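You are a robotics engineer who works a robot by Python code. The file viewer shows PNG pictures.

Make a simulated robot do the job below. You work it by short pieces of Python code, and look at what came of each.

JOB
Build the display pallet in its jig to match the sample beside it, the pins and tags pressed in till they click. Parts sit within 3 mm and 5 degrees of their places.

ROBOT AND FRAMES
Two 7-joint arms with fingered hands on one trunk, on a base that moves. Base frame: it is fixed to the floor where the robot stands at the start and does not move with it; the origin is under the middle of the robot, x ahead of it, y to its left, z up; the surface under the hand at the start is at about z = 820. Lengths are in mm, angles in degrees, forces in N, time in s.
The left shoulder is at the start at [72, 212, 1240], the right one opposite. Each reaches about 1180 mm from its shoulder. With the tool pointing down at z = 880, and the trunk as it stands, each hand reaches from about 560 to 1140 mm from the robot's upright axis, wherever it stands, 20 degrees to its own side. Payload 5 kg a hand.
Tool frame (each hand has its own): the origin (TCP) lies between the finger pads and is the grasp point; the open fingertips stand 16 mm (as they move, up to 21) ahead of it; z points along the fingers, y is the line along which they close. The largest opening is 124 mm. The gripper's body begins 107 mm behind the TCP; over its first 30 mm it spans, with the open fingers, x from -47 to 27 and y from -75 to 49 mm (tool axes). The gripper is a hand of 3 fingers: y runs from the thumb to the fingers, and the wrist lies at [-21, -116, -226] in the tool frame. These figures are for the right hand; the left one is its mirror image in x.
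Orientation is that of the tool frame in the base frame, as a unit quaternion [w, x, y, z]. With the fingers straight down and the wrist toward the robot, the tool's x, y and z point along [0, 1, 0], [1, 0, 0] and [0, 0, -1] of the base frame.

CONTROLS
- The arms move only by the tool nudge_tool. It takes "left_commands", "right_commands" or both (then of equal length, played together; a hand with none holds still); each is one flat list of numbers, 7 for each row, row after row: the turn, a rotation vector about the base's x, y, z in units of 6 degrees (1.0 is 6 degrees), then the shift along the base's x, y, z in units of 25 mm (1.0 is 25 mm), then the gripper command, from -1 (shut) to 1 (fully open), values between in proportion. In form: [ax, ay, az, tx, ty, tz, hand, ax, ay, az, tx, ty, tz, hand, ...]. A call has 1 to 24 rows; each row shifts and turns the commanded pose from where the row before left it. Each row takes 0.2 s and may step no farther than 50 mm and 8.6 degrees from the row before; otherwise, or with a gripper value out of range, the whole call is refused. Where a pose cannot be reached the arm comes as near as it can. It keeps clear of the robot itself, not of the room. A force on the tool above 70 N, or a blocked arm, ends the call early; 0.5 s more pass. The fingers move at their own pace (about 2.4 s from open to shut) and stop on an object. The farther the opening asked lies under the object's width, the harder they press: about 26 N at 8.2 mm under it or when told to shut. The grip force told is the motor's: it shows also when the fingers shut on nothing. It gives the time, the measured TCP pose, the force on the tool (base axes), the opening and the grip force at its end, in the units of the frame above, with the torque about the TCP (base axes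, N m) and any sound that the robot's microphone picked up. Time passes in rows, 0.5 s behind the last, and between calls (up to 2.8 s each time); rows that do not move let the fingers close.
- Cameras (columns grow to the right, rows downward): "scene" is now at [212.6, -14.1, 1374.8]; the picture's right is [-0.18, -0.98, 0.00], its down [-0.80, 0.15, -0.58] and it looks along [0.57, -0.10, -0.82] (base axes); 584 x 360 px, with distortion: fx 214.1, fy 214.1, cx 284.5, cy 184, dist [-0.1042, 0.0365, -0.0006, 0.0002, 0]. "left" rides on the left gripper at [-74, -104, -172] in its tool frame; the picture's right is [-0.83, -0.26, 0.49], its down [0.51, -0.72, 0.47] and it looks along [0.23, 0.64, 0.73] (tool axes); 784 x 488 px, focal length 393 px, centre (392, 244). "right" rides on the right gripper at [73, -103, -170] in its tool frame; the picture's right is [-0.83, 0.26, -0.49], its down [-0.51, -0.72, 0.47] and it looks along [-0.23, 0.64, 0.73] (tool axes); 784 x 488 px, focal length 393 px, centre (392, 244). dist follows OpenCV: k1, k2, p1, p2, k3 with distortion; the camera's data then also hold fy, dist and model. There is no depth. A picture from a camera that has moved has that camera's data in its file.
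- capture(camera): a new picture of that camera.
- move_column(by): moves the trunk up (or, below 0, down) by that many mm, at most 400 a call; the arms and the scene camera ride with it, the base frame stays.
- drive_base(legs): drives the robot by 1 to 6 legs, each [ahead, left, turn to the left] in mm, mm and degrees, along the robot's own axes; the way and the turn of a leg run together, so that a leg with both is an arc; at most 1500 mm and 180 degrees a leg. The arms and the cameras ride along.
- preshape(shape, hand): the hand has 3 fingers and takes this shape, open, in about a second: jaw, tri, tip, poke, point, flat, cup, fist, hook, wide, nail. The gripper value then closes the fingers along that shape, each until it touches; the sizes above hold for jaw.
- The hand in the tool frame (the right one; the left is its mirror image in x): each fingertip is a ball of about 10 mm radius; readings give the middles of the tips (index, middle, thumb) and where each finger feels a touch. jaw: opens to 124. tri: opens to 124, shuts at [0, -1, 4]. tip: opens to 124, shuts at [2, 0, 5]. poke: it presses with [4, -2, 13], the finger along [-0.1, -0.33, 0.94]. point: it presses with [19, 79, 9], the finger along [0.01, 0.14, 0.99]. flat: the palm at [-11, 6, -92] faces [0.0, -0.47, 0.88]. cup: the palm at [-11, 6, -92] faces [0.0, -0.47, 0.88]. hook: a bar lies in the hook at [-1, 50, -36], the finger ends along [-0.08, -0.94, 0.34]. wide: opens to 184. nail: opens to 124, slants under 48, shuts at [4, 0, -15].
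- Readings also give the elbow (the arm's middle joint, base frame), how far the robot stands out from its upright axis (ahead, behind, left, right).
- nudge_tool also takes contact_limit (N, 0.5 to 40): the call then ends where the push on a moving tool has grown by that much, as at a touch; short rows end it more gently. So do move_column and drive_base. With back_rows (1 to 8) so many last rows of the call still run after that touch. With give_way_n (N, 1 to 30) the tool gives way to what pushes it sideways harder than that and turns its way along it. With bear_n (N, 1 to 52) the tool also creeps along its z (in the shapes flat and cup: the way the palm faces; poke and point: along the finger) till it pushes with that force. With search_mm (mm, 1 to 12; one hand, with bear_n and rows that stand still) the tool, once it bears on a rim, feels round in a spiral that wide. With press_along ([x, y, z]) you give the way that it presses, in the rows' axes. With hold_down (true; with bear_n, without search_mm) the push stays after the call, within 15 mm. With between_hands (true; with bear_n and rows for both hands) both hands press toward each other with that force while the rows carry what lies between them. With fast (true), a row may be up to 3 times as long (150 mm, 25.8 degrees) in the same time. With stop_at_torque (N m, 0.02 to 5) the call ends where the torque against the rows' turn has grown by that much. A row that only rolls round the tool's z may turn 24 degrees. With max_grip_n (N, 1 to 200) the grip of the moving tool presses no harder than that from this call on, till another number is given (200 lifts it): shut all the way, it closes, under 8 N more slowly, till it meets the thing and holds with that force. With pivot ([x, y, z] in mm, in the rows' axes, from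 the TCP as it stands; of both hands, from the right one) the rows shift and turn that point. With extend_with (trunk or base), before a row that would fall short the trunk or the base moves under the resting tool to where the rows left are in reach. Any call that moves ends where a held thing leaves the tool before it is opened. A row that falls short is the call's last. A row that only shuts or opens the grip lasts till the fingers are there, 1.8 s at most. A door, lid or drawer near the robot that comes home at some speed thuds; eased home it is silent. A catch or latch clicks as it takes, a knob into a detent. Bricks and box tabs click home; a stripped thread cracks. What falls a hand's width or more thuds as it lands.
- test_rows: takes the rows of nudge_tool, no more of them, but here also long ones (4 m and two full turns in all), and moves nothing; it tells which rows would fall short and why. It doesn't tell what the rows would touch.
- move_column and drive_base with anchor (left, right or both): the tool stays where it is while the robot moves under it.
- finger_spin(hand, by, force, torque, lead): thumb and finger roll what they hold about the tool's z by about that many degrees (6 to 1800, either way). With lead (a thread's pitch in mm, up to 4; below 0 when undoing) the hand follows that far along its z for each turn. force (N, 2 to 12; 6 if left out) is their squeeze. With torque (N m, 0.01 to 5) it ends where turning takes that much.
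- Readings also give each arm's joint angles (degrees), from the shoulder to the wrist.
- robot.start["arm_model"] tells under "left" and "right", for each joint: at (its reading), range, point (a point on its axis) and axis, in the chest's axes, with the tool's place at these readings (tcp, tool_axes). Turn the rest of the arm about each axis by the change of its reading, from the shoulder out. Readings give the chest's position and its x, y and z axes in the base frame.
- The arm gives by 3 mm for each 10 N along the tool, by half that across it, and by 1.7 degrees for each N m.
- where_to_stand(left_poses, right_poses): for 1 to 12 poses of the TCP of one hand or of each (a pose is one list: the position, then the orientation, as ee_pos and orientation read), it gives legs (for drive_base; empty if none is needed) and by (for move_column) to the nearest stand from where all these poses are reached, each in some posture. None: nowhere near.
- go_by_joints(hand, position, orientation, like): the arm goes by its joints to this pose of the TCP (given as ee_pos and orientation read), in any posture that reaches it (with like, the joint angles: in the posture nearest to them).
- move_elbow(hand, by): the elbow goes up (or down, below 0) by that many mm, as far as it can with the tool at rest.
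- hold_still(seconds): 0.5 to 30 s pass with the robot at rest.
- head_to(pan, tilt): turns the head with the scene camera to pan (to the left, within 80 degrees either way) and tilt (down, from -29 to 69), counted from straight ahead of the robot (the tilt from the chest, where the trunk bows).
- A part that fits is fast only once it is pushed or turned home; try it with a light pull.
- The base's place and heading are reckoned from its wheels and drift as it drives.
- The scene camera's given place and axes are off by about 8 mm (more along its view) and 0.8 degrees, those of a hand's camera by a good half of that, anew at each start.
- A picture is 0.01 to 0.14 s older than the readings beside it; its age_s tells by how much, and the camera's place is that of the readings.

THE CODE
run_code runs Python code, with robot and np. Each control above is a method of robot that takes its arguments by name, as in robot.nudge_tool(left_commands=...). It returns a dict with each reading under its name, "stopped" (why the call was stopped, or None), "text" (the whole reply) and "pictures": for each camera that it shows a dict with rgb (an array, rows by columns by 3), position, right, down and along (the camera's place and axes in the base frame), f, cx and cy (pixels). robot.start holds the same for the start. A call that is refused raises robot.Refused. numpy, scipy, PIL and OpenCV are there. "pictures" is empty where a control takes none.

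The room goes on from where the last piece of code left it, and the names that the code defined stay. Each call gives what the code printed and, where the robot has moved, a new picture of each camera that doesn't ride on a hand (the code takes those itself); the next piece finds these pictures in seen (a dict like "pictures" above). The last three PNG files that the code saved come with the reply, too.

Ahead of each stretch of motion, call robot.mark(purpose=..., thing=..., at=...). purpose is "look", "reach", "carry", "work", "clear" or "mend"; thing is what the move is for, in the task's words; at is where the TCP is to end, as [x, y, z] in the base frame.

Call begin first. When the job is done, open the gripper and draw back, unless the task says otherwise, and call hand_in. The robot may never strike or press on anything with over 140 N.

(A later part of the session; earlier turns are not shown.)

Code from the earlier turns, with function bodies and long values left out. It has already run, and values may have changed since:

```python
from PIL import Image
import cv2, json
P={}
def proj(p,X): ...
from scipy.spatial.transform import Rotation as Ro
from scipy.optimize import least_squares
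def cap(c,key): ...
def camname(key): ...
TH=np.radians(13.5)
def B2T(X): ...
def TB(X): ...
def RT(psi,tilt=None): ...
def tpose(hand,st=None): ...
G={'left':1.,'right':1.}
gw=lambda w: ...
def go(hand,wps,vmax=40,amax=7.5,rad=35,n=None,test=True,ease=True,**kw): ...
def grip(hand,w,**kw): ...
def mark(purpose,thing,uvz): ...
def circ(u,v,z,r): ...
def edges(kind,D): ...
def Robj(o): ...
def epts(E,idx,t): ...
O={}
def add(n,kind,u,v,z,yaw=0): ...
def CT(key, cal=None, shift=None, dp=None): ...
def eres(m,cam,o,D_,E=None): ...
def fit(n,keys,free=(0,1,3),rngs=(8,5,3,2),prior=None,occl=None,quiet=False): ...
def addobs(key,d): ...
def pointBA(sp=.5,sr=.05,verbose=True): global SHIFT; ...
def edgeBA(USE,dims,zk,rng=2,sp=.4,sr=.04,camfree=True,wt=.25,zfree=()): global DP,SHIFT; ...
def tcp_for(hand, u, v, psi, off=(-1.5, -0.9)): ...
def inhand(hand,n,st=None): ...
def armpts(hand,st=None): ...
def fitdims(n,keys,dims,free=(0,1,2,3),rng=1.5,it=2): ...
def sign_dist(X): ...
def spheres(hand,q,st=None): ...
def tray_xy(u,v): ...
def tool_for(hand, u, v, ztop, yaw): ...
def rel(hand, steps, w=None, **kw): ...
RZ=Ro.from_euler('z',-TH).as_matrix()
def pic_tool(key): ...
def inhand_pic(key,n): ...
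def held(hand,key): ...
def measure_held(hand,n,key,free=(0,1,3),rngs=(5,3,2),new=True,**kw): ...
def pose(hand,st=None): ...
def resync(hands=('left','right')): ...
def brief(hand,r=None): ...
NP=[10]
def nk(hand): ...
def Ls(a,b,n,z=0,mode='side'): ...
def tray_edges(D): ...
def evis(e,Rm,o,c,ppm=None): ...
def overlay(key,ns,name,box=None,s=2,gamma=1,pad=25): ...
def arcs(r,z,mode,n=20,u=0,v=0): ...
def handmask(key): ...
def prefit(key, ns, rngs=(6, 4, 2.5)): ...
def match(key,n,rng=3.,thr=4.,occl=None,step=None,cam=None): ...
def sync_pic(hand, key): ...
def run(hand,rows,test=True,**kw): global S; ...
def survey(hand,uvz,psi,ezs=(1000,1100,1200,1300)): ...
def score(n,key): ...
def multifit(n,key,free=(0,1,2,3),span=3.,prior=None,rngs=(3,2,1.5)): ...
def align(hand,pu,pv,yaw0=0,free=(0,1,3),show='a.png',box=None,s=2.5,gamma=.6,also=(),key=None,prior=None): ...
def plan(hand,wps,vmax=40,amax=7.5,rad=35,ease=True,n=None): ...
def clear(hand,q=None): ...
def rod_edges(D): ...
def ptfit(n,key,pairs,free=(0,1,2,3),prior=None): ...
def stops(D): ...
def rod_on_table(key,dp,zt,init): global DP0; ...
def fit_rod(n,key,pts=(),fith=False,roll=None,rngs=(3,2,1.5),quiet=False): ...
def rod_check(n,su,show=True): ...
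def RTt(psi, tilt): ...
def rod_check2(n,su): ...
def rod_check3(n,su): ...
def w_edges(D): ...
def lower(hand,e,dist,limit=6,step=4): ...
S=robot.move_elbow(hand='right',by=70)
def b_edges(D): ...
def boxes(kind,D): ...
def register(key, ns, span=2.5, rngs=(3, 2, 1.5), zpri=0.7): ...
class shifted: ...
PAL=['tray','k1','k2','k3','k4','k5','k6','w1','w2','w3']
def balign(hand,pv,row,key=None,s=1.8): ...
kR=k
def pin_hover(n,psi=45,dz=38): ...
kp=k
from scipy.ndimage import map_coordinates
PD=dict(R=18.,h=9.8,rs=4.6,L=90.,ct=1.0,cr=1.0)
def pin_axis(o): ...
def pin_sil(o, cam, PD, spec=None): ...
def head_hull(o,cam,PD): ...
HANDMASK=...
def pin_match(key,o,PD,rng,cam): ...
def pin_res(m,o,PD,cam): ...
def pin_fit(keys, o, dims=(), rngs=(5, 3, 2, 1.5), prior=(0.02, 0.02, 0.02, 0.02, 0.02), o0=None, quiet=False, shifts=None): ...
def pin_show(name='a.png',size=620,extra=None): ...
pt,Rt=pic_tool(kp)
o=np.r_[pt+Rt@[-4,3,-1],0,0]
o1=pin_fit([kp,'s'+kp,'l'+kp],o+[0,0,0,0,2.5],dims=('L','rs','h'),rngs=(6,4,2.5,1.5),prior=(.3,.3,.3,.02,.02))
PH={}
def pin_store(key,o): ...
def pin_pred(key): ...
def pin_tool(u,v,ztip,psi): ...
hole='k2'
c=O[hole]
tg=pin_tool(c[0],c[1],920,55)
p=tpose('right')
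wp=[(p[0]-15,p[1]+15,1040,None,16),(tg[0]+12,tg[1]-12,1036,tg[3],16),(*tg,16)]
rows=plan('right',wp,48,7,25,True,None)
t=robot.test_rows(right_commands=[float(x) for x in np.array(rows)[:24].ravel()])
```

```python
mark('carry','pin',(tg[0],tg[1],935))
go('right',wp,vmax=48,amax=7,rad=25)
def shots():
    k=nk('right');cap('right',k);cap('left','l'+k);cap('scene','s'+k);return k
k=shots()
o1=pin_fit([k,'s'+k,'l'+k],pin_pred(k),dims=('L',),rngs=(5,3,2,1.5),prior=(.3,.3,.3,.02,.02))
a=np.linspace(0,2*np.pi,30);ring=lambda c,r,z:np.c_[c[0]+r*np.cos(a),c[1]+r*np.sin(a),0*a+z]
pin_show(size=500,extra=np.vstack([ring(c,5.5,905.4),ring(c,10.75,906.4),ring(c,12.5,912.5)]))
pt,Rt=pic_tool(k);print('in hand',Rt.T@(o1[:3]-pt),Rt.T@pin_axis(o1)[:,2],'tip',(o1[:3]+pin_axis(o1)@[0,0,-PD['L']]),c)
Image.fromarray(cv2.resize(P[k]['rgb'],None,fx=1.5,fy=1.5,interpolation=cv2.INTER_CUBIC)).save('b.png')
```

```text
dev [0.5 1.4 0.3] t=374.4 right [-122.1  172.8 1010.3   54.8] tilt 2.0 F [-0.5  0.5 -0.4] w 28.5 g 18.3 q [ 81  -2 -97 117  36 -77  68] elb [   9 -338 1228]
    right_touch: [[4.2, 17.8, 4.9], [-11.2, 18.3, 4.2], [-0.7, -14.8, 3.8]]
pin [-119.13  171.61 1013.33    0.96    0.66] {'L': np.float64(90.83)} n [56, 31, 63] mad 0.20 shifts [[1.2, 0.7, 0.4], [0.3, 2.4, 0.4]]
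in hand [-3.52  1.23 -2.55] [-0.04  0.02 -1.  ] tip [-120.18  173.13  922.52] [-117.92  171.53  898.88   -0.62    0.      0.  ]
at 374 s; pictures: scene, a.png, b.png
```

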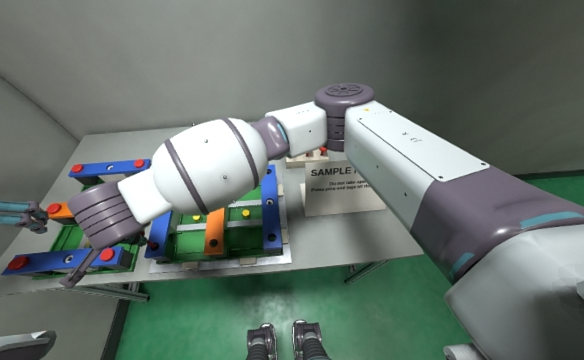

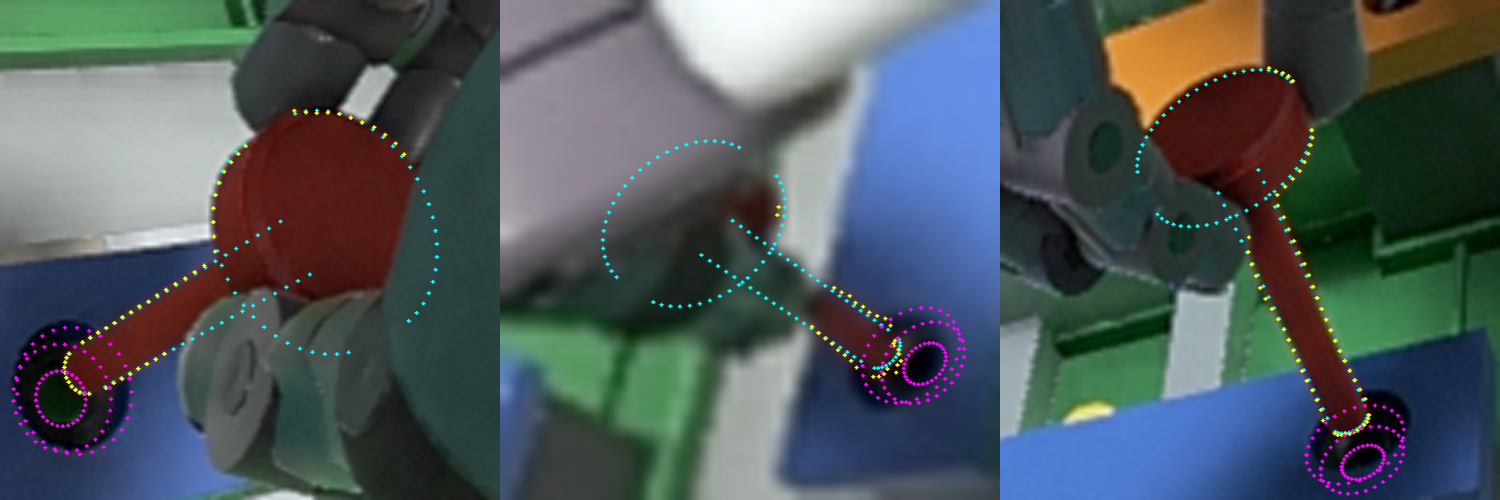

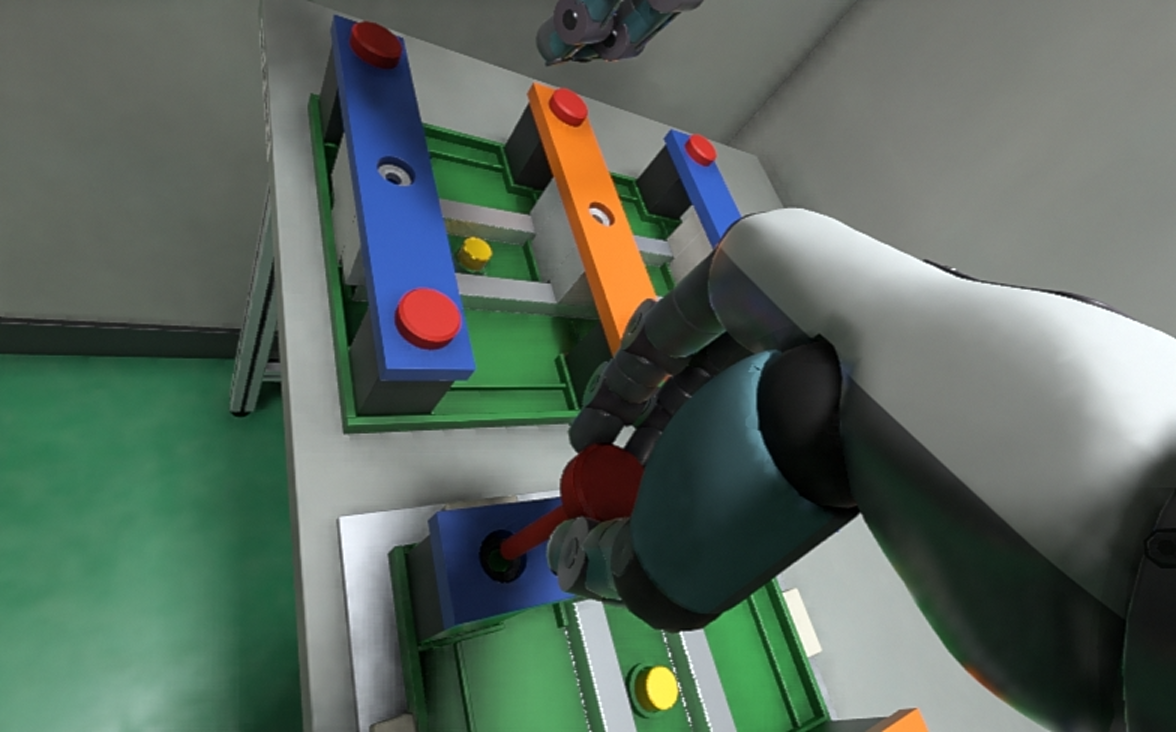

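```python
def zoom(key,X,r=22,size=500,gamma=.45,pts=None,cam=None):
    cm=CT(key) if cam is None else cam;ce=proj(cm,X);x0,y0=int(ce[0])-r,int(ce[1])-r;s=size/(2*r)
    im=cv2.copyMakeBorder(P[key]['rgb'],200,200,200,200,cv2.BORDER_CONSTANT)[y0+200:y0+200+2*r,x0+200:x0+200+2*r]
    im=cv2.resize((255*(im/255.)**gamma).astype(np.uint8),(size,size),interpolation=cv2.INTER_CUBIC)
    if pts is not None:
        for p in proj(cm,pts): q=(p-[x0,y0])*s-.5;cv2.circle(im,(int(q[0]*16),int(q[1]*16)),20,(255,0,255),-1,cv2.LINE_AA,4)
    return im
X=np.r_[c[:2],908]
Image.fromarray(np.vstack([np.hstack([zoom(k,X),zoom('l'+k,X,18),zoom('s'+k,X,10)]),np.hstack([zoom(kR,X,34),zoom('l'+kp,X,18),zoom('s'+kp,X,10)])])).save('a.png')
print(CT(k)['position'],CT('l'+k)['position'],CT('s'+k)['position'])
```

```text
[-254.55  126.48 1184.54] [-233.2   469.87 1228.37] [-337.72 -180.27 1508.78]
at 374 s; pictures: a.png
```

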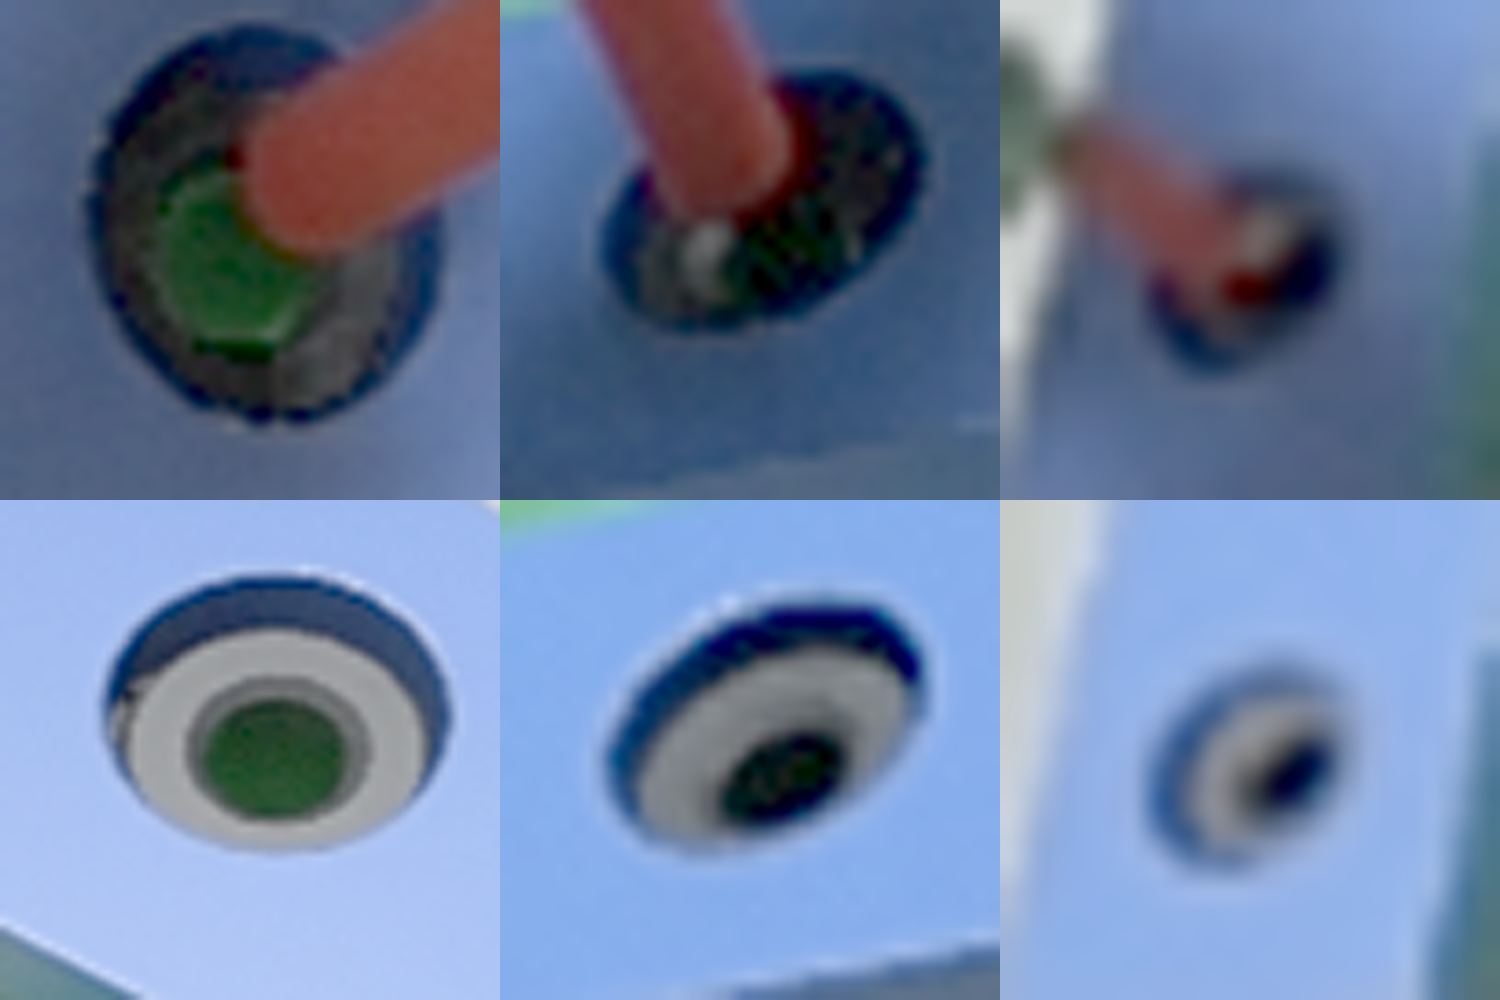

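```python
def ring_match(key,cam,c,r,rng,sign,hull=None,nn=48):
    a=np.linspace(0,2*np.pi,nn,endpoint=False);X=np.c_[c[0]+r*np.cos(a),c[1]+r*np.sin(a),0*a+c[2]];uv=proj(cam,X);t=proj(cam,X+np.c_[-np.sin(a),np.cos(a),0*a]*.1)-uv;t/=np.linalg.norm(t,axis=1)[:,None]
    n=np.c_[-t[:,1],t[:,0]];n*=np.sign(np.sum(n*(uv-proj(cam,np.array(c[:3]))),1))[:,None];im=P[key]['rgb'].astype(float).mean(2);out=[]
    for ai,p,m in zip(a,uv,n):
        if not(5<p[0]<im.shape[1]-5 and 5<p[1]<im.shape[0]-5): continue
        if hull is not None and any(cv2.pointPolygonTest(h,tuple(map(float,p)),True)>-2 for h in hull): continue
        ts=np.arange(-rng-1,rng+1.01,.1);Q=p+ts[:,None]*m-.5;v=map_coordinates(im,[Q[:,1],Q[:,0]],order=3,mode='nearest',prefilter=False)
        g=sign*(v[10:]-v[:-10]);tt=ts[5:-5];i=np.argmax(g)
        if g[i]<3 or i in(0,len(g)-1): continue
        out.append((ai,p+tt[i]*m,m))
    return out
def ring_res(m,cam,c,r):
    a=np.array([x[0] for x in m]);return np.sum((proj(cam,np.c_[c[0]+r*np.cos(a),c[1]+r*np.sin(a),0*a+c[2]])-np.array([x[1] for x in m]))*np.array([x[2] for x in m]),1)
def shcam(key,s): c=dict(CT(key));c['cx']=c['cx']+s[0];c['cy']=c['cy']+s[1];return c
def pin_hulls(o,cam):
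    a=np.linspace(0,2*np.pi,24);X=np.vstack([np.c_[PD['rs']*np.cos(a),PD['rs']*np.sin(a),0*a+z] for z in(0,-PD['L'])]);return [head_hull(o,cam,PD),cv2.convexHull(proj(cam,X@pin_axis(o).T+o[:3]).astype(np.float32))]
def rim_shift(key,c,hull=None,r=12.6,quiet=False):
    s=np.zeros(3);base=CT(key)
    def cam(s): q=dict(base);q['cx']=q['cx']+s[0];q['cy']=q['cy']+s[1];return q
    for rg in((5,3,2,1.2) if camname(key)!='scene' else(2.5,1.5,1)):
        m=ring_match(key,cam(s),c,r,rg,1,hull)
        if len(m)<10: return None
        q=least_squares(lambda x:np.r_[ring_res(m,cam(x),c,r)+x[2],x[2]*1.5],s,loss='cauchy',f_scale=max(.25,rg/6));s=q.x
    if not quiet: print(key,'rim shift',s.round(2),len(m),'mad %.2f'%np.median(np.abs(q.fun)))
    return s
def boss_fit(keys,c,z0=907.):
    cams={k:shcam(k,rim_shift(k,c)) for k in keys};x=np.r_[c[:2],z0,5.4]
    for rg in(3,2,1.2):
        ms={k:(ring_match(k,cams[k],np.r_[x[:2],x[2]-1.2],x[3],rg,1),) for k in keys}
        q=least_squares(lambda y:np.concatenate([ring_res(ms[k][0],cams[k],np.r_[y[:2],y[2]-1.2],y[3]) for k in keys]+[[(y[2]-z0)*.3]]),x,loss='cauchy',f_scale=.3);x=q.x
    print('boss minus board hole',(x[:3]-c[:3]).round(2),'r',x[3].round(2));return x,cams
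ZB=912.5
bh=np.r_[c[:2],ZB]
x,cams=boss_fit([kR,'l'+kp],bh)
Image.fromarray(np.hstack([zoom(kk,X,r_,pts=np.vstack([ring(bh,12.6,ZB),ring(x,x[3],x[2]-1.2),ring(x,10.75,x[2])]),cam=cams[kk]) for kk,r_ in((kR,34),('l'+kp,18))])).save('b.png')
def pin_vs_hole(keys,bh,dims=(),show=True,boss=None,pri=(.15,.15,.15,.02,.02)):
    k=keys[0];o=pin_fit(keys,pin_pred(k),rngs=(5,3,2,1.5),prior=(.3,.3,.3,.02,.02),quiet=True);ms=pin_fit.ms;pc=pin_fit.cams
    sh=[rim_shift(kk,bh,pin_hulls(o,cm)+([HANDMASK] if camname(kk)=='right' else[])) for kk,cm in zip(keys,pc)]
    use=[i for i in range(len(keys)) if sh[i] is not None and len(ms[i])>8];cams={i:shcam(keys[i],sh[i]) for i in use};wt={'right':1,'left':.7,'scene':.7}
    def f(x):
        pd=dict(PD);pd.update(zip(dims,x[5:]));return np.concatenate([(pin_res(ms[i],x[:5],pd,cams[i])+x[5+len(dims)+j])*wt[camname(keys[i])] for j,i in enumerate(use)]+[(x[:5]-o)*pri,x[5+len(dims):]*[3 if camname(keys[i])!='scene' else .3 for i in use]])
    q=least_squares(f,np.r_[o,[PD[d] for d in dims],np.zeros(len(use))],loss='cauchy',f_scale=.4);o2=q.x[:5];PD.update(zip(dims,q.x[5:]));tip=o2[:3]+pin_axis(o2)@[0,0,-PD['L']]
    print('pin',o2.round(2),'L %.1f'%PD['L'],'tip',tip.round(2),'tip-hole',(tip-bh).round(2),'mad %.2f'%np.median(np.abs(q.fun)),'n',[len(ms[i]) for i in use])
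    pin_store(k,o)
    if show:
        pin_fit.keys=[keys[i] for i in use];pin_fit.ms=[ms[i] for i in use];pin_fit.cams=[cams[i] for i in use];pin_fit.o=o2;pin_show(size=500,extra=np.vstack([ring(bh,12.6,bh[2])]))
    return o2,tip
o2,tip=pin_vs_hole([k,'s'+k,'l'+k],bh,dims=('L',))
```

```text
right88 rim shift [ 3.03 -2.79  0.19] 48 mad 0.09
lright92 rim shift [ 1.39  0.89 -0.03] 48 mad 0.08
boss minus board hole [ 0.73 -0.39 -4.48] r 6.86
right93 rim shift [-0.74 -1.36  0.17] 39 mad 0.07
sright93 rim shift [-0.07  1.06 -0.07] 34 mad 0.10
lright93 rim shift [ 1.39 -0.96  0.16] 39 mad 0.12
pin [-116.95  171.52 1010.7     0.87    0.22] L 92.9 tip [-117.31  172.92  917.85] tip-hole [0.61 1.39 5.35] mad 0.17 n [56, 31, 63]
at 374 s; pictures: b.png, a.png
```

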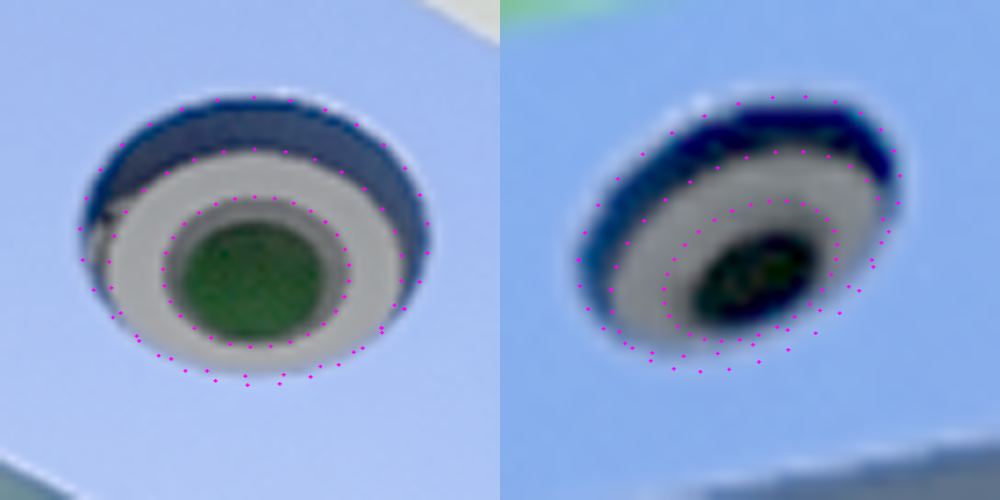

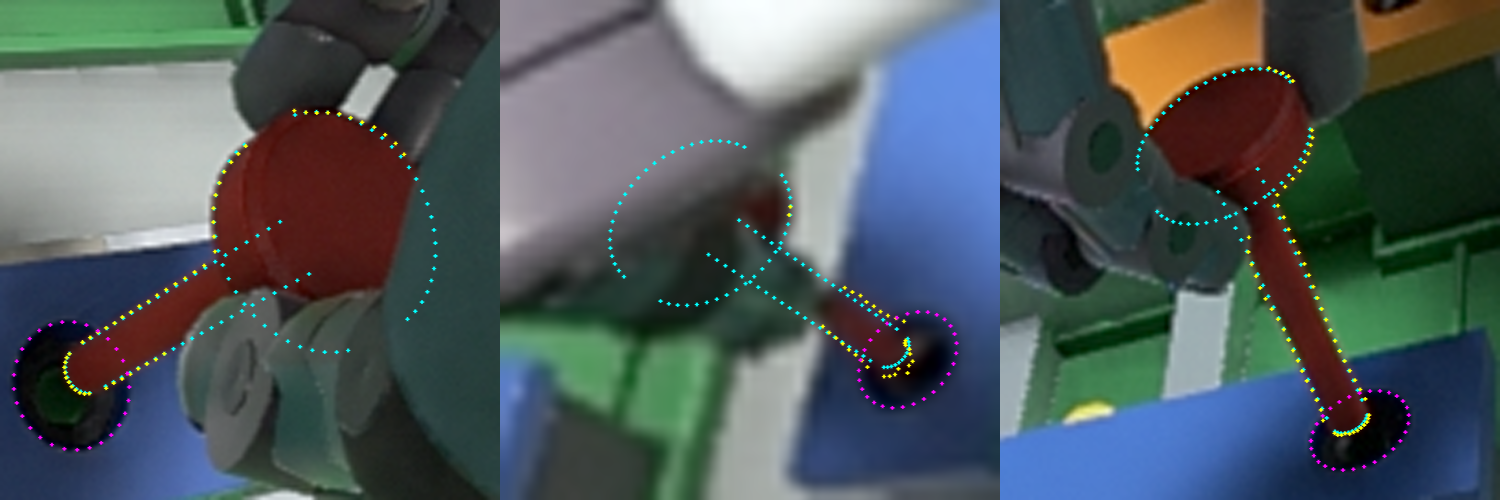

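```python
rel('right',[(0,-0.5,-2,0,-0.9,-0.2),(0,0,-4),(0,0,-4),(0,0,-3),(0,0,-3),(0,0,-4),(0,0,-5),(0,0,-5)],contact_limit=5)
k=shots()
PDL=PD['L']
def pin_in(keys,bh):
    # pin partly in the hole: hide what lies under the board
    L=PD['L'];o=pin_pred(keys[0]);PD['L']=o[2]-bh[2]+2;global pin_sil
    ps=pin_sil
    def ps2(o,cam,PD_,spec=None):
        if spec is None:
            spec=[s for s in ps(o,cam,PD_)[0] if s[0]!='tip']
        return ps(o,cam,PD_,spec)
    pin_sil=ps2
    try:
        o=pin_fit(keys,o,rngs=(4,3,2,1.5),prior=(.3,.3,.3,.05,.05));pin_show(size=500,extra=ring(bh,12.6,bh[2]))
    finally: pin_sil=ps;PD['L']=L
    return o
PD['L']=92.3
o=pin_in([k,'s'+k,'l'+k],bh);print(S['right_torque'])
```

```text
dev [ 1.7 -0.6  0.2] t=376.3 right [-120.8  170.7  980.3   54.7] tilt 2.5 F [-0.7 -0.9 -0.1] w 28.5 g 18.8 q [ 72  -2 -95 115  31 -80  61] elb [ -18 -345 1166]
    right_touch: [[4.7, 18.0, 4.8], [-9.9, 17.9, 3.6], [-0.8, -15.3, 3.4]]
pin [-119.21  171.17  982.82   -0.36    0.26] {} n [39, 2, 60] mad 0.26 shifts [[0.2, -0.2, 1.3], [-1.0, 1.2, 0.4]]
[0.03, 0.04, -0.01]
at 376 s; pictures: scene, a.png
```

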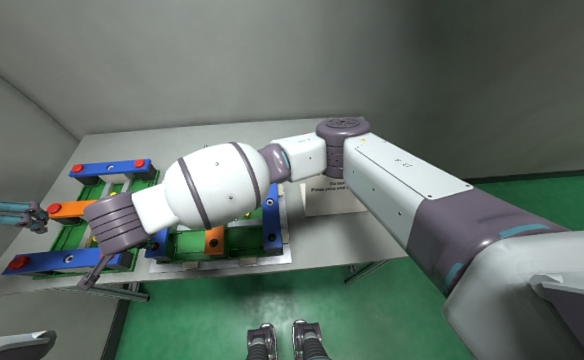

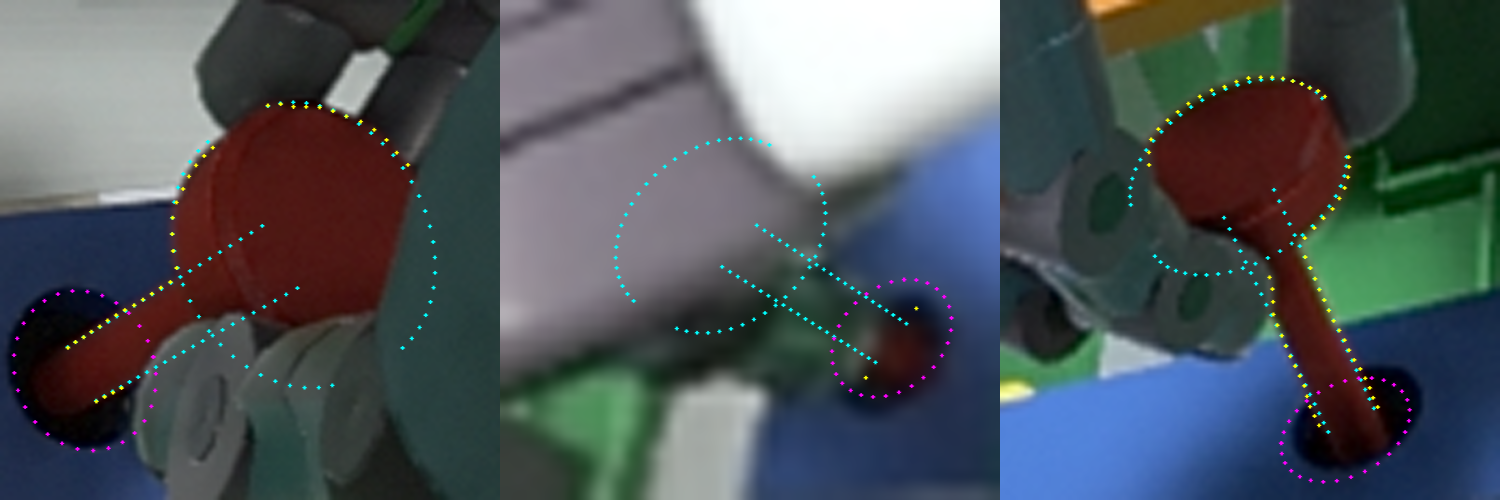

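```python
print(clear('right'))
print(S['right_joint angles']); 
am=robot.start['arm_model']['right']; print([ (j['range']) for j in am['joints']] if 'joints' in am else am.keys())
rows=[[0,0,0,0,0,-5/25,G['right']]]*10
print(robot.test_rows(right_commands=[float(x) for x in np.ravel(rows)]))
```

```text
{'sign': 130, 'cam_sign': 532, 'sample': 271, 'pallet': 186}
[72.3, -1.6, -95.0, 115.1, 30.8, -80.1, 61.2]
dict_keys(['at', 'range', 'point', 'axis', 'slides', 'tcp', 'tool_axes'])
{'stopped': None, 'text': 'every row is in reach\nright fingertips at the last pose, as now bent (base frame): [[465.0, 254.0, 925.0], [488.0, 245.0, 927.0], [455.0, 207.0, 926.0]]', 'every row is in reach': '', 'right fingertips at the last pose, as now bent (base frame)': [[465.0, 254.0, 925.0], [488.0, 245.0, 927.0], [455.0, 207.0, 926.0]], 'pictures': {}}
at 376 s; pictures: scene
```

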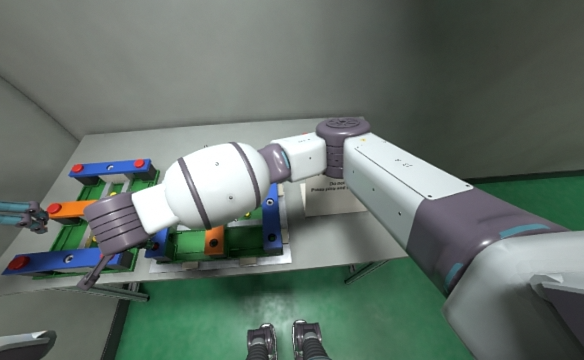

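```python
print(am['range'])
rel('right',[(0,0,-5)]*5,contact_limit=6)
cl=clear('right');print(cl)
if not S['stopped'] and cl['sign']>75:
    rel('right',[(0,0,-5)]*3+[(0,0,-3)]*4,contact_limit=6); print(clear('right'))
k=shots()
Image.fromarray(np.hstack([zoom(k,np.r_[c[:2],920],60,700,.6),zoom('l'+k,np.r_[c[:2],925],45,700,.6)])).save('a.png');print(pin_pred(k))
```

```text
[[-66.0, 170.0], [-23.0, 147.0], [-147.0, 147.0], [2.0, 144.0], [-164.0, 164.0], [-115.0, 115.0], [-172.0, 172.0]]
dev [-0.1  0.5  6.2] t=377.9 right [-122.   171.6  961.4   54.6] tilt 2.2 F [-1.  -0.4 -4.5] w 27.6 g 25.6 q [ 71  -1 -96 114  29 -79  61] elb [ -24 -347 1152]
    STOP stopped in row 5 (right hand): the force on the tool changed by as much as was asked; the 
    right_touch: [[4.1, 17.5, 4.4], [-12.1, 18.1, 3.8], [-0.5, -14.4, 3.0]]
{'sign': 121, 'cam_sign': 526, 'sample': 255, 'pallet': 171}
[-120.03  170.72  964.99   -0.34    0.4 ]
at 378 s; pictures: scene, a.png
```

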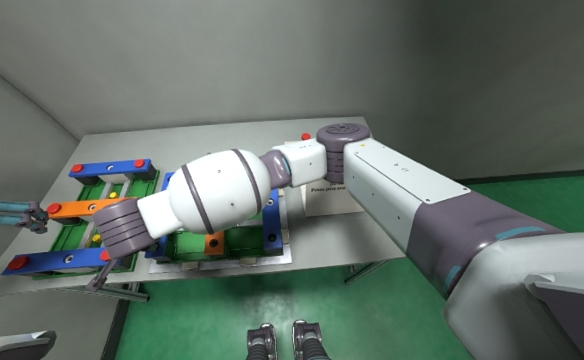

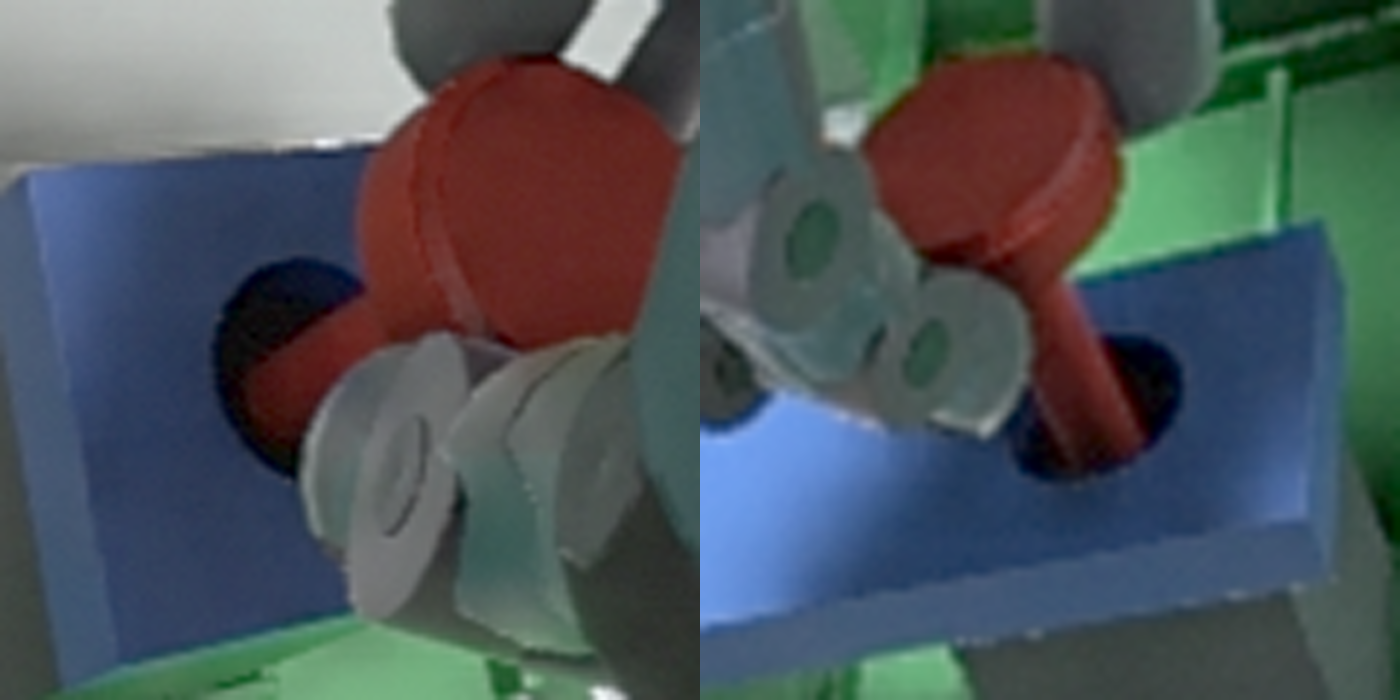

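```python
def pin_in2(keys,bh,show=True):
    global pin_sil
    L=PD['L'];o=pin_pred(keys[0]);PD['L']=o[2]-bh[2]+3;ps=pin_sil;ph=dict(PH)
    def ps2(o,cam,PD_,spec=None):
        if spec is None: spec=[s for s in ps(o,cam,PD_)[0] if s[0]!='tip']
        return ps(o,cam,PD_,spec)
    pin_sil=ps2
    try: o2,_=pin_vs_hole(keys,bh,show=show,pri=(.15,.15,.15,.05,.05))
    finally: pin_sil=ps;PD['L']=L;PH.update(ph)
    a=pin_axis(o2)[:,2];print('head-hole',(o2[:3]-bh).round(2),'at boss',(o2[:3]-a*(o2[2]-906)-bh).round(2),'tip',(o2[:3]-a*L-bh).round(2));return o2
o=pin_in2([k,'l'+k],bh)
print(S['right_torque'],S['right_wrist_force'],S['text'][:900])
kprev='right%d'%(NP[0]-1); o=pin_in2([kprev,'l'+kprev],bh,show=False)
```

```text
right95 rim shift [-1.26 -0.17  0.33] 24 mad 0.08
lright95 rim shift [ 1.66 -0.87  0.05] 39 mad 0.14
pin [-119.89  170.12  965.21    1.11   -1.72] L 55.5 tip [-118.22  171.19  909.76] tip-hole [-0.3  -0.34 -2.74] mad 0.30 n [24, 56]
head-hole [-1.97 -1.41 52.71] at boss [-0.19 -0.26 -6.46] tip [  0.8    0.38 -39.53]
[-0.06, 0.06, 0.03] [-0.9, -0.6, -4.5] time: 377.9
left_ee_pos: [407.6, 470.3, 1061.6]
left_orientation: [0.001, 0.929, 0.37, 0.001]
left_wrist_force: [0.5, 0.1, 0.7]
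left_torque: [0.0, -0.03, 0.0]
left_gripper_width: 68.4
left_gripper_force: 0.0
left_shape: jaw
left_fingertips: [[-8.3, 44.1, 5.2], [14.4, 44.1, 5.0], [0.6, -44.2, 4.3]]
left_joint angles: [55.4, 113.7, -74.4, 111.4, 140.0, -50.8, -86.1]
left_elbow: [-24.3, 432.0, 1487.9]
right_ee_pos: [464.3, 228.4, 961.4]
right_orientation: [0.019, 0.19, 0.982, 0.003]
right_wrist_force: [-0.9, -0.6, -4.5]
right_torque: [-0.06, 0.06, 0.03]
right_gripper_width: 27.6
right_gripper_force: 25.6
right_shape: jaw
right_fingertips: [[8.9, 24.2, 4.3], [-16.4, 24.1, 4.0], [1.3, -22.2, 3.6]]
right_touch: [[4.1, 17.5, 4.4], [-12.1, 18.1, 3.8], [-0.5, -14.4, 3.0]]
right_joint angles: [70.9, -1.3, -96.0, 114.1, 29.2, -79.1, 60.9]
right_elbow: [680.9, -253.1, 1151.9]
right joints allow a tu
right94 rim shift [-1.26 -0.66  0.22] 33 mad 0.08
lright94 rim shift [ 1.1  -0.98  0.12] 39 mad 0.08
pin [-117.02  170.93  981.14   -0.04   -0.69] L 73.6 tip [-116.13  170.88  907.52] tip-hole [ 1.78 -0.65 -4.98] mad 0.26 n [39, 60]
head-hole [ 0.9  -0.6  68.64] at boss [ 1.8  -0.65 -6.49] tip [  2.01  -0.66 -23.65]
at 378 s; pictures: a.png
```

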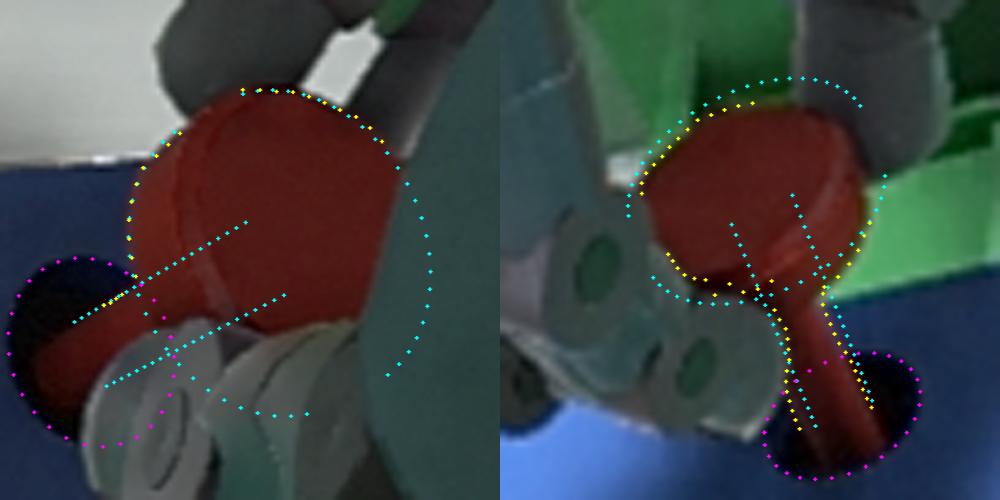

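```python
for kk in ['right93','right94','right95']:
    x=register(kk,PAL+['b1','or'],zpri=.2); pp=pin_pred(kk); print(kk,(pp[:3]-x-bh).round(2),pp[3:].round(2))
    # head against the hole by the rim only, height from the readings
    s=rim_shift(kk,bh,pin_hulls(pp,CT(kk))+[HANDMASK]);cm=CT(kk);q=least_squares(lambda y:proj(cm,bh+[y[0],y[1],0])-proj(shcam(kk,s),bh),[0,0.]).x;print('   by rim',(pp[:3]-bh-[q[0],q[1],0]).round(2))
Image.fromarray(np.hstack([cv2.resize((255*(P[kk]['rgb'][285:395,320:450]/255.)**.6).astype(np.uint8),None,fx=4,fy=4,interpolation=cv2.INTER_CUBIC) for kk in['right93','right94','right95']])).save('a.png')
Image.fromarray(np.hstack([zoom('l'+kk,np.r_[c[:2],900],60,520,.6,cam=CT('lright93')) for kk in['right93','right94','right95']])).save('b.png')
```

```text
right93 register [0.36 0.77 0.1 ] [175, 175, 175, 97, 84]
right93 [ -1.58  -0.68 100.72] [0.96 0.66]
right93 rim shift [-0.74 -1.36  0.17] 39 mad 0.07
   by rim [ -0.86  -0.98 100.83]
right94 register [-0.07  0.22 -0.04] [184, 182, 181, 181, 97]
right94 [-0.9  -0.95 70.67] [-0.17  0.25]
right94 rim shift [-1.21 -0.71  0.19] 26 mad 0.09
   by rim [-0.17 -1.35 70.63]
right95 register [-0.93 -0.45  1.32] [180, 178, 178, 178, 90]
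right95 [-1.18 -0.36 51.16] [-0.34  0.4 ]
right95 rim shift [-1.26 -0.26  0.27] 18 mad 0.11
   by rim [-1.23 -1.11 52.49]
at 378 s; pictures: a.png, b.png
```

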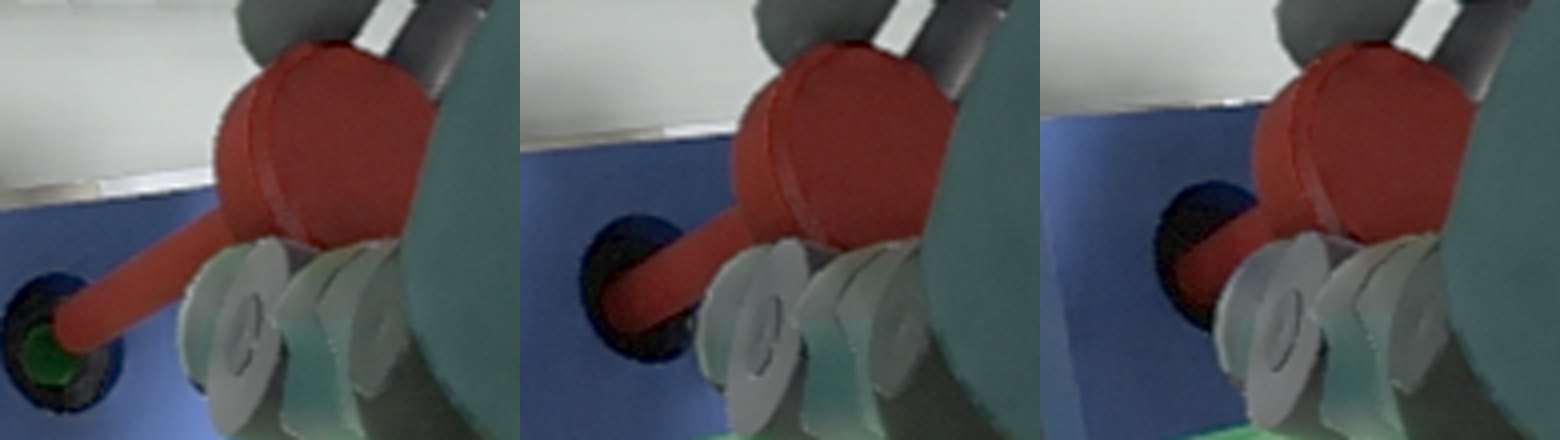

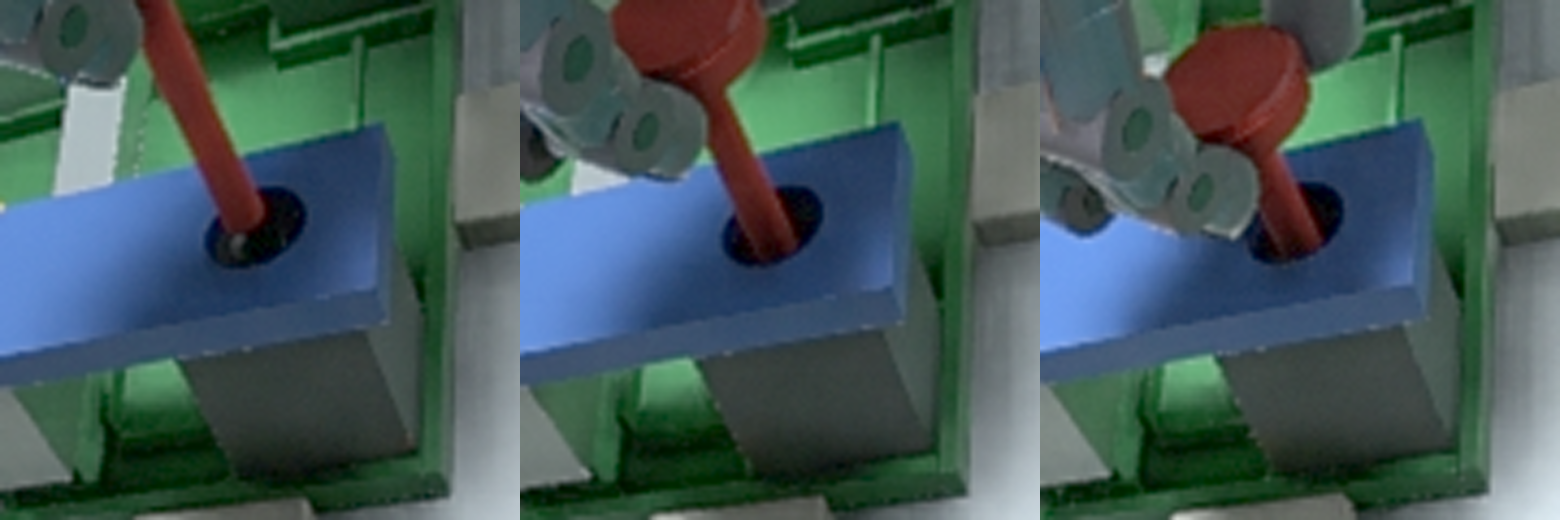

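```python
mark('work','pin',(-122,171,932))
rel('right',[(0,0,-3),(0,0,-4),(0,0,-4),(0,0,-4)],contact_limit=18);print(S['right_torque'])
```

```text
dev [-0.1  0.5  7.3] t=379.2 right [-122.1  172.2  953.7   54.7] tilt 2.4 F [-1.2 -0.7  8.1] w 27.9 g 26.3 q [ 70  -1 -97 114  28 -78  61] elb [ -29 -349 1150]
    right_touch: [[4.9, 18.6, 5.1], [-11.6, 18.0, 4.0], [-1.4, -15.0, 3.5]]
[-0.03, 0.01, -0.04]
at 379 s; pictures: scene
```

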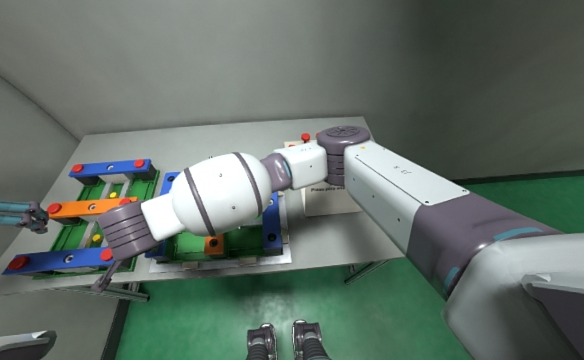

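```python
rel('right',[(0,0,-4)]*5,contact_limit=14);print(S['right_torque'],clear('right'))
k=shots()
Image.fromarray(np.hstack([zoom(k,np.r_[c[:2],920],60,700,.6),zoom('l'+k,np.r_[c[:2],925],45,700,.6)])).save('a.png');print(pin_pred(k))
```

```text
dev [-0.5  0.3 -0.6] t=380.7 right [-122.6  172.5  933.1   54.7] tilt 2.4 F [-1.  -1.2  7.9] w 27.9 g 26.4 q [ 69  -1 -98 112  26 -77  61] elb [ -32 -349 1136]
    right_touch: [[4.8, 18.3, 4.8], [-11.5, 18.1, 4.4], [-1.1, -15.3, 3.2]]
[-0.1, 0.0, -0.03] {'sign': 110, 'cam_sign': 517, 'sample': 233, 'pallet': 147}
[-120.03  170.39  935.83   -0.01    0.43]
at 381 s; pictures: scene, a.png
```

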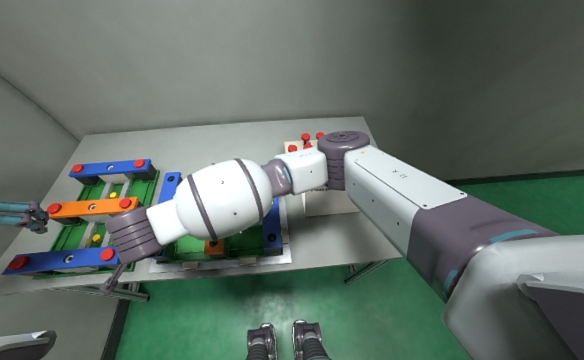

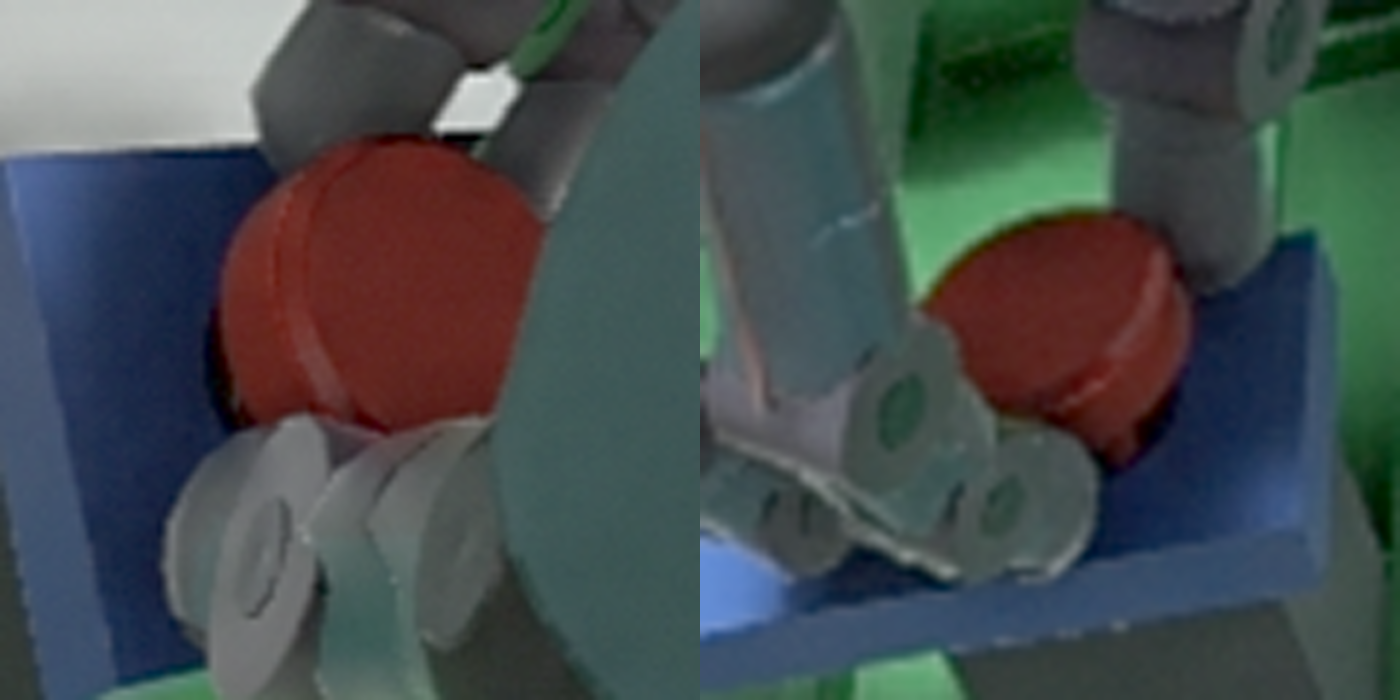

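```python
def over_head(dxy=(0,0),up=26):
    # let go, rise, and shut the fingertips above the head
    rows=[];Rz=Ro.from_euler('z',TH).as_matrix()
    for dz,w,f in[(4,38,0),(1,38,0),(12,38,.3),(up-17+4,26,.7)]: rows.append(np.r_[0,0,0,Rz@[dxy[0]*f,dxy[1]*f,dz]/25,gw(w)])
    rows.append(np.r_[0,0,0,0,0,0,gw(1)])
    return run('right',rows)
Rt=pic_tool(k)[1];d=Rt@np.array([-1.0,0.5,0]);
over_head(d[:2])
k=shots();print(S['right_fingertips'])
Image.fromarray(np.hstack([zoom(k,np.r_[c[:2],930],60,700,.6),zoom('l'+k,np.r_[c[:2],935],45,700,.6)])).save('a.png')
```

```text
dev [ 1.8 -0.9 -5. ] t=382.3 right [-119.3  171.2  958.5   54.7] tilt 2.4 F [1.1 0.  0.1] w 24.0 g 0.0 q [ 70  -1 -96 114  29 -79  61] elb [ -29 -347 1150]
    STOP stopped in row 4 (right hand): the held thing left the tool; the commanded pose is now the
[[9.3, 22.2, 5.2], [-15.0, 23.0, 5.2], [-0.3, -23.0, 2.8]]
at 382 s; pictures: scene, a.png
```

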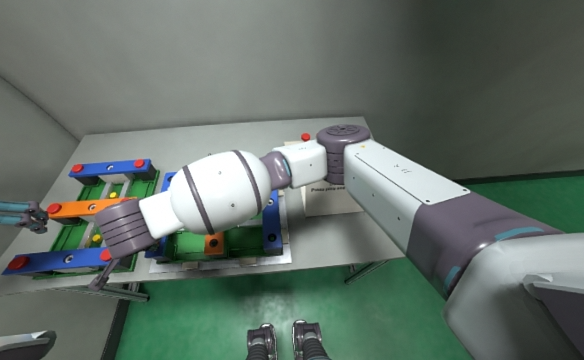

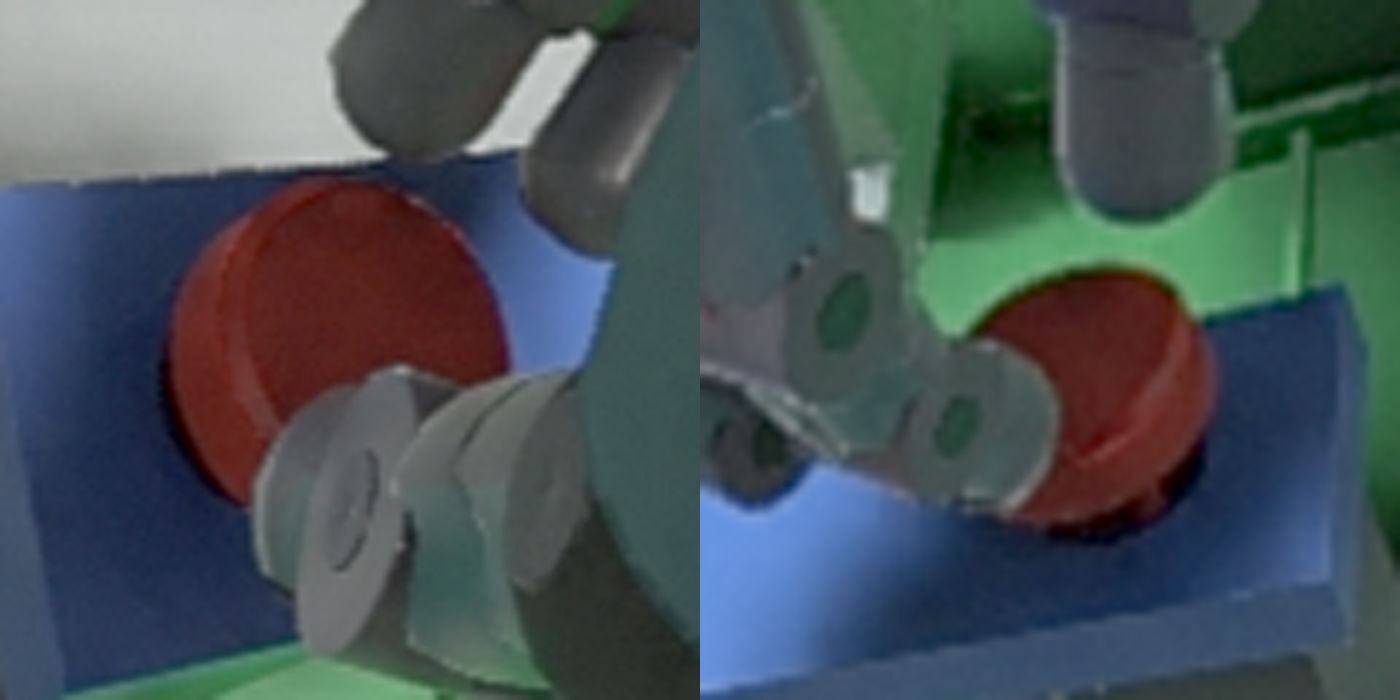

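```python
print(S['stopped'])
grip('right',1)
rel('right',[(0,0,-4)]*4+[(0,0,-3)]*6,contact_limit=32);print(S['right_fingertips'],S['text'][-300:])
k=shots()
Image.fromarray(np.hstack([zoom(k,np.r_[c[:2],920],60,700,.6),zoom('l'+k,np.r_[c[:2],925],45,700,.6)])).save('a.png')
```

```text
stopped in row 4 (right hand): the held thing left the tool; the commanded pose is now the measured one
dev [-0.1  0.1 -0.3] t=383.8 right [-119.4  171.3  958.2   54.8] tilt 2.3 F [ 0.1 -0.2 -0.1] w 0.0 g 25.7 q [ 70  -1 -96 114  29 -79  61] elb [ -29 -347 1150]
dev [-1.7  1.4 19.2] t=386.3 right [-121.   172.6  943.6   54.7] tilt 2.4 F [-0.2 -0.7  3.2] w 0.0 g 26.7 q [ 69  -1 -97 113  27 -78  60] elb [ -34 -350 1138]
    STOP stopped in row 10 (right hand): the force on the tool changed by as much as was asked; the
    heard: snap
[[4.2, 5.6, 5.1], [-14.0, 2.7, 2.9], [-2.6, -6.0, 2.4]] .8]
chest axes: [[0.9646, 0.2233, -0.1401], [-0.2254, 0.9743, 0.0003], [0.1365, 0.0313, 0.9901]]
head pan, tilt: [-5.0, 56.0]
heard: snap
stopped in row 10 (right hand): the force on the tool changed by as much as was asked; the commanded pose now lies on the row's line, as far along as the tool got
at 386 s; pictures: scene, a.png
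```

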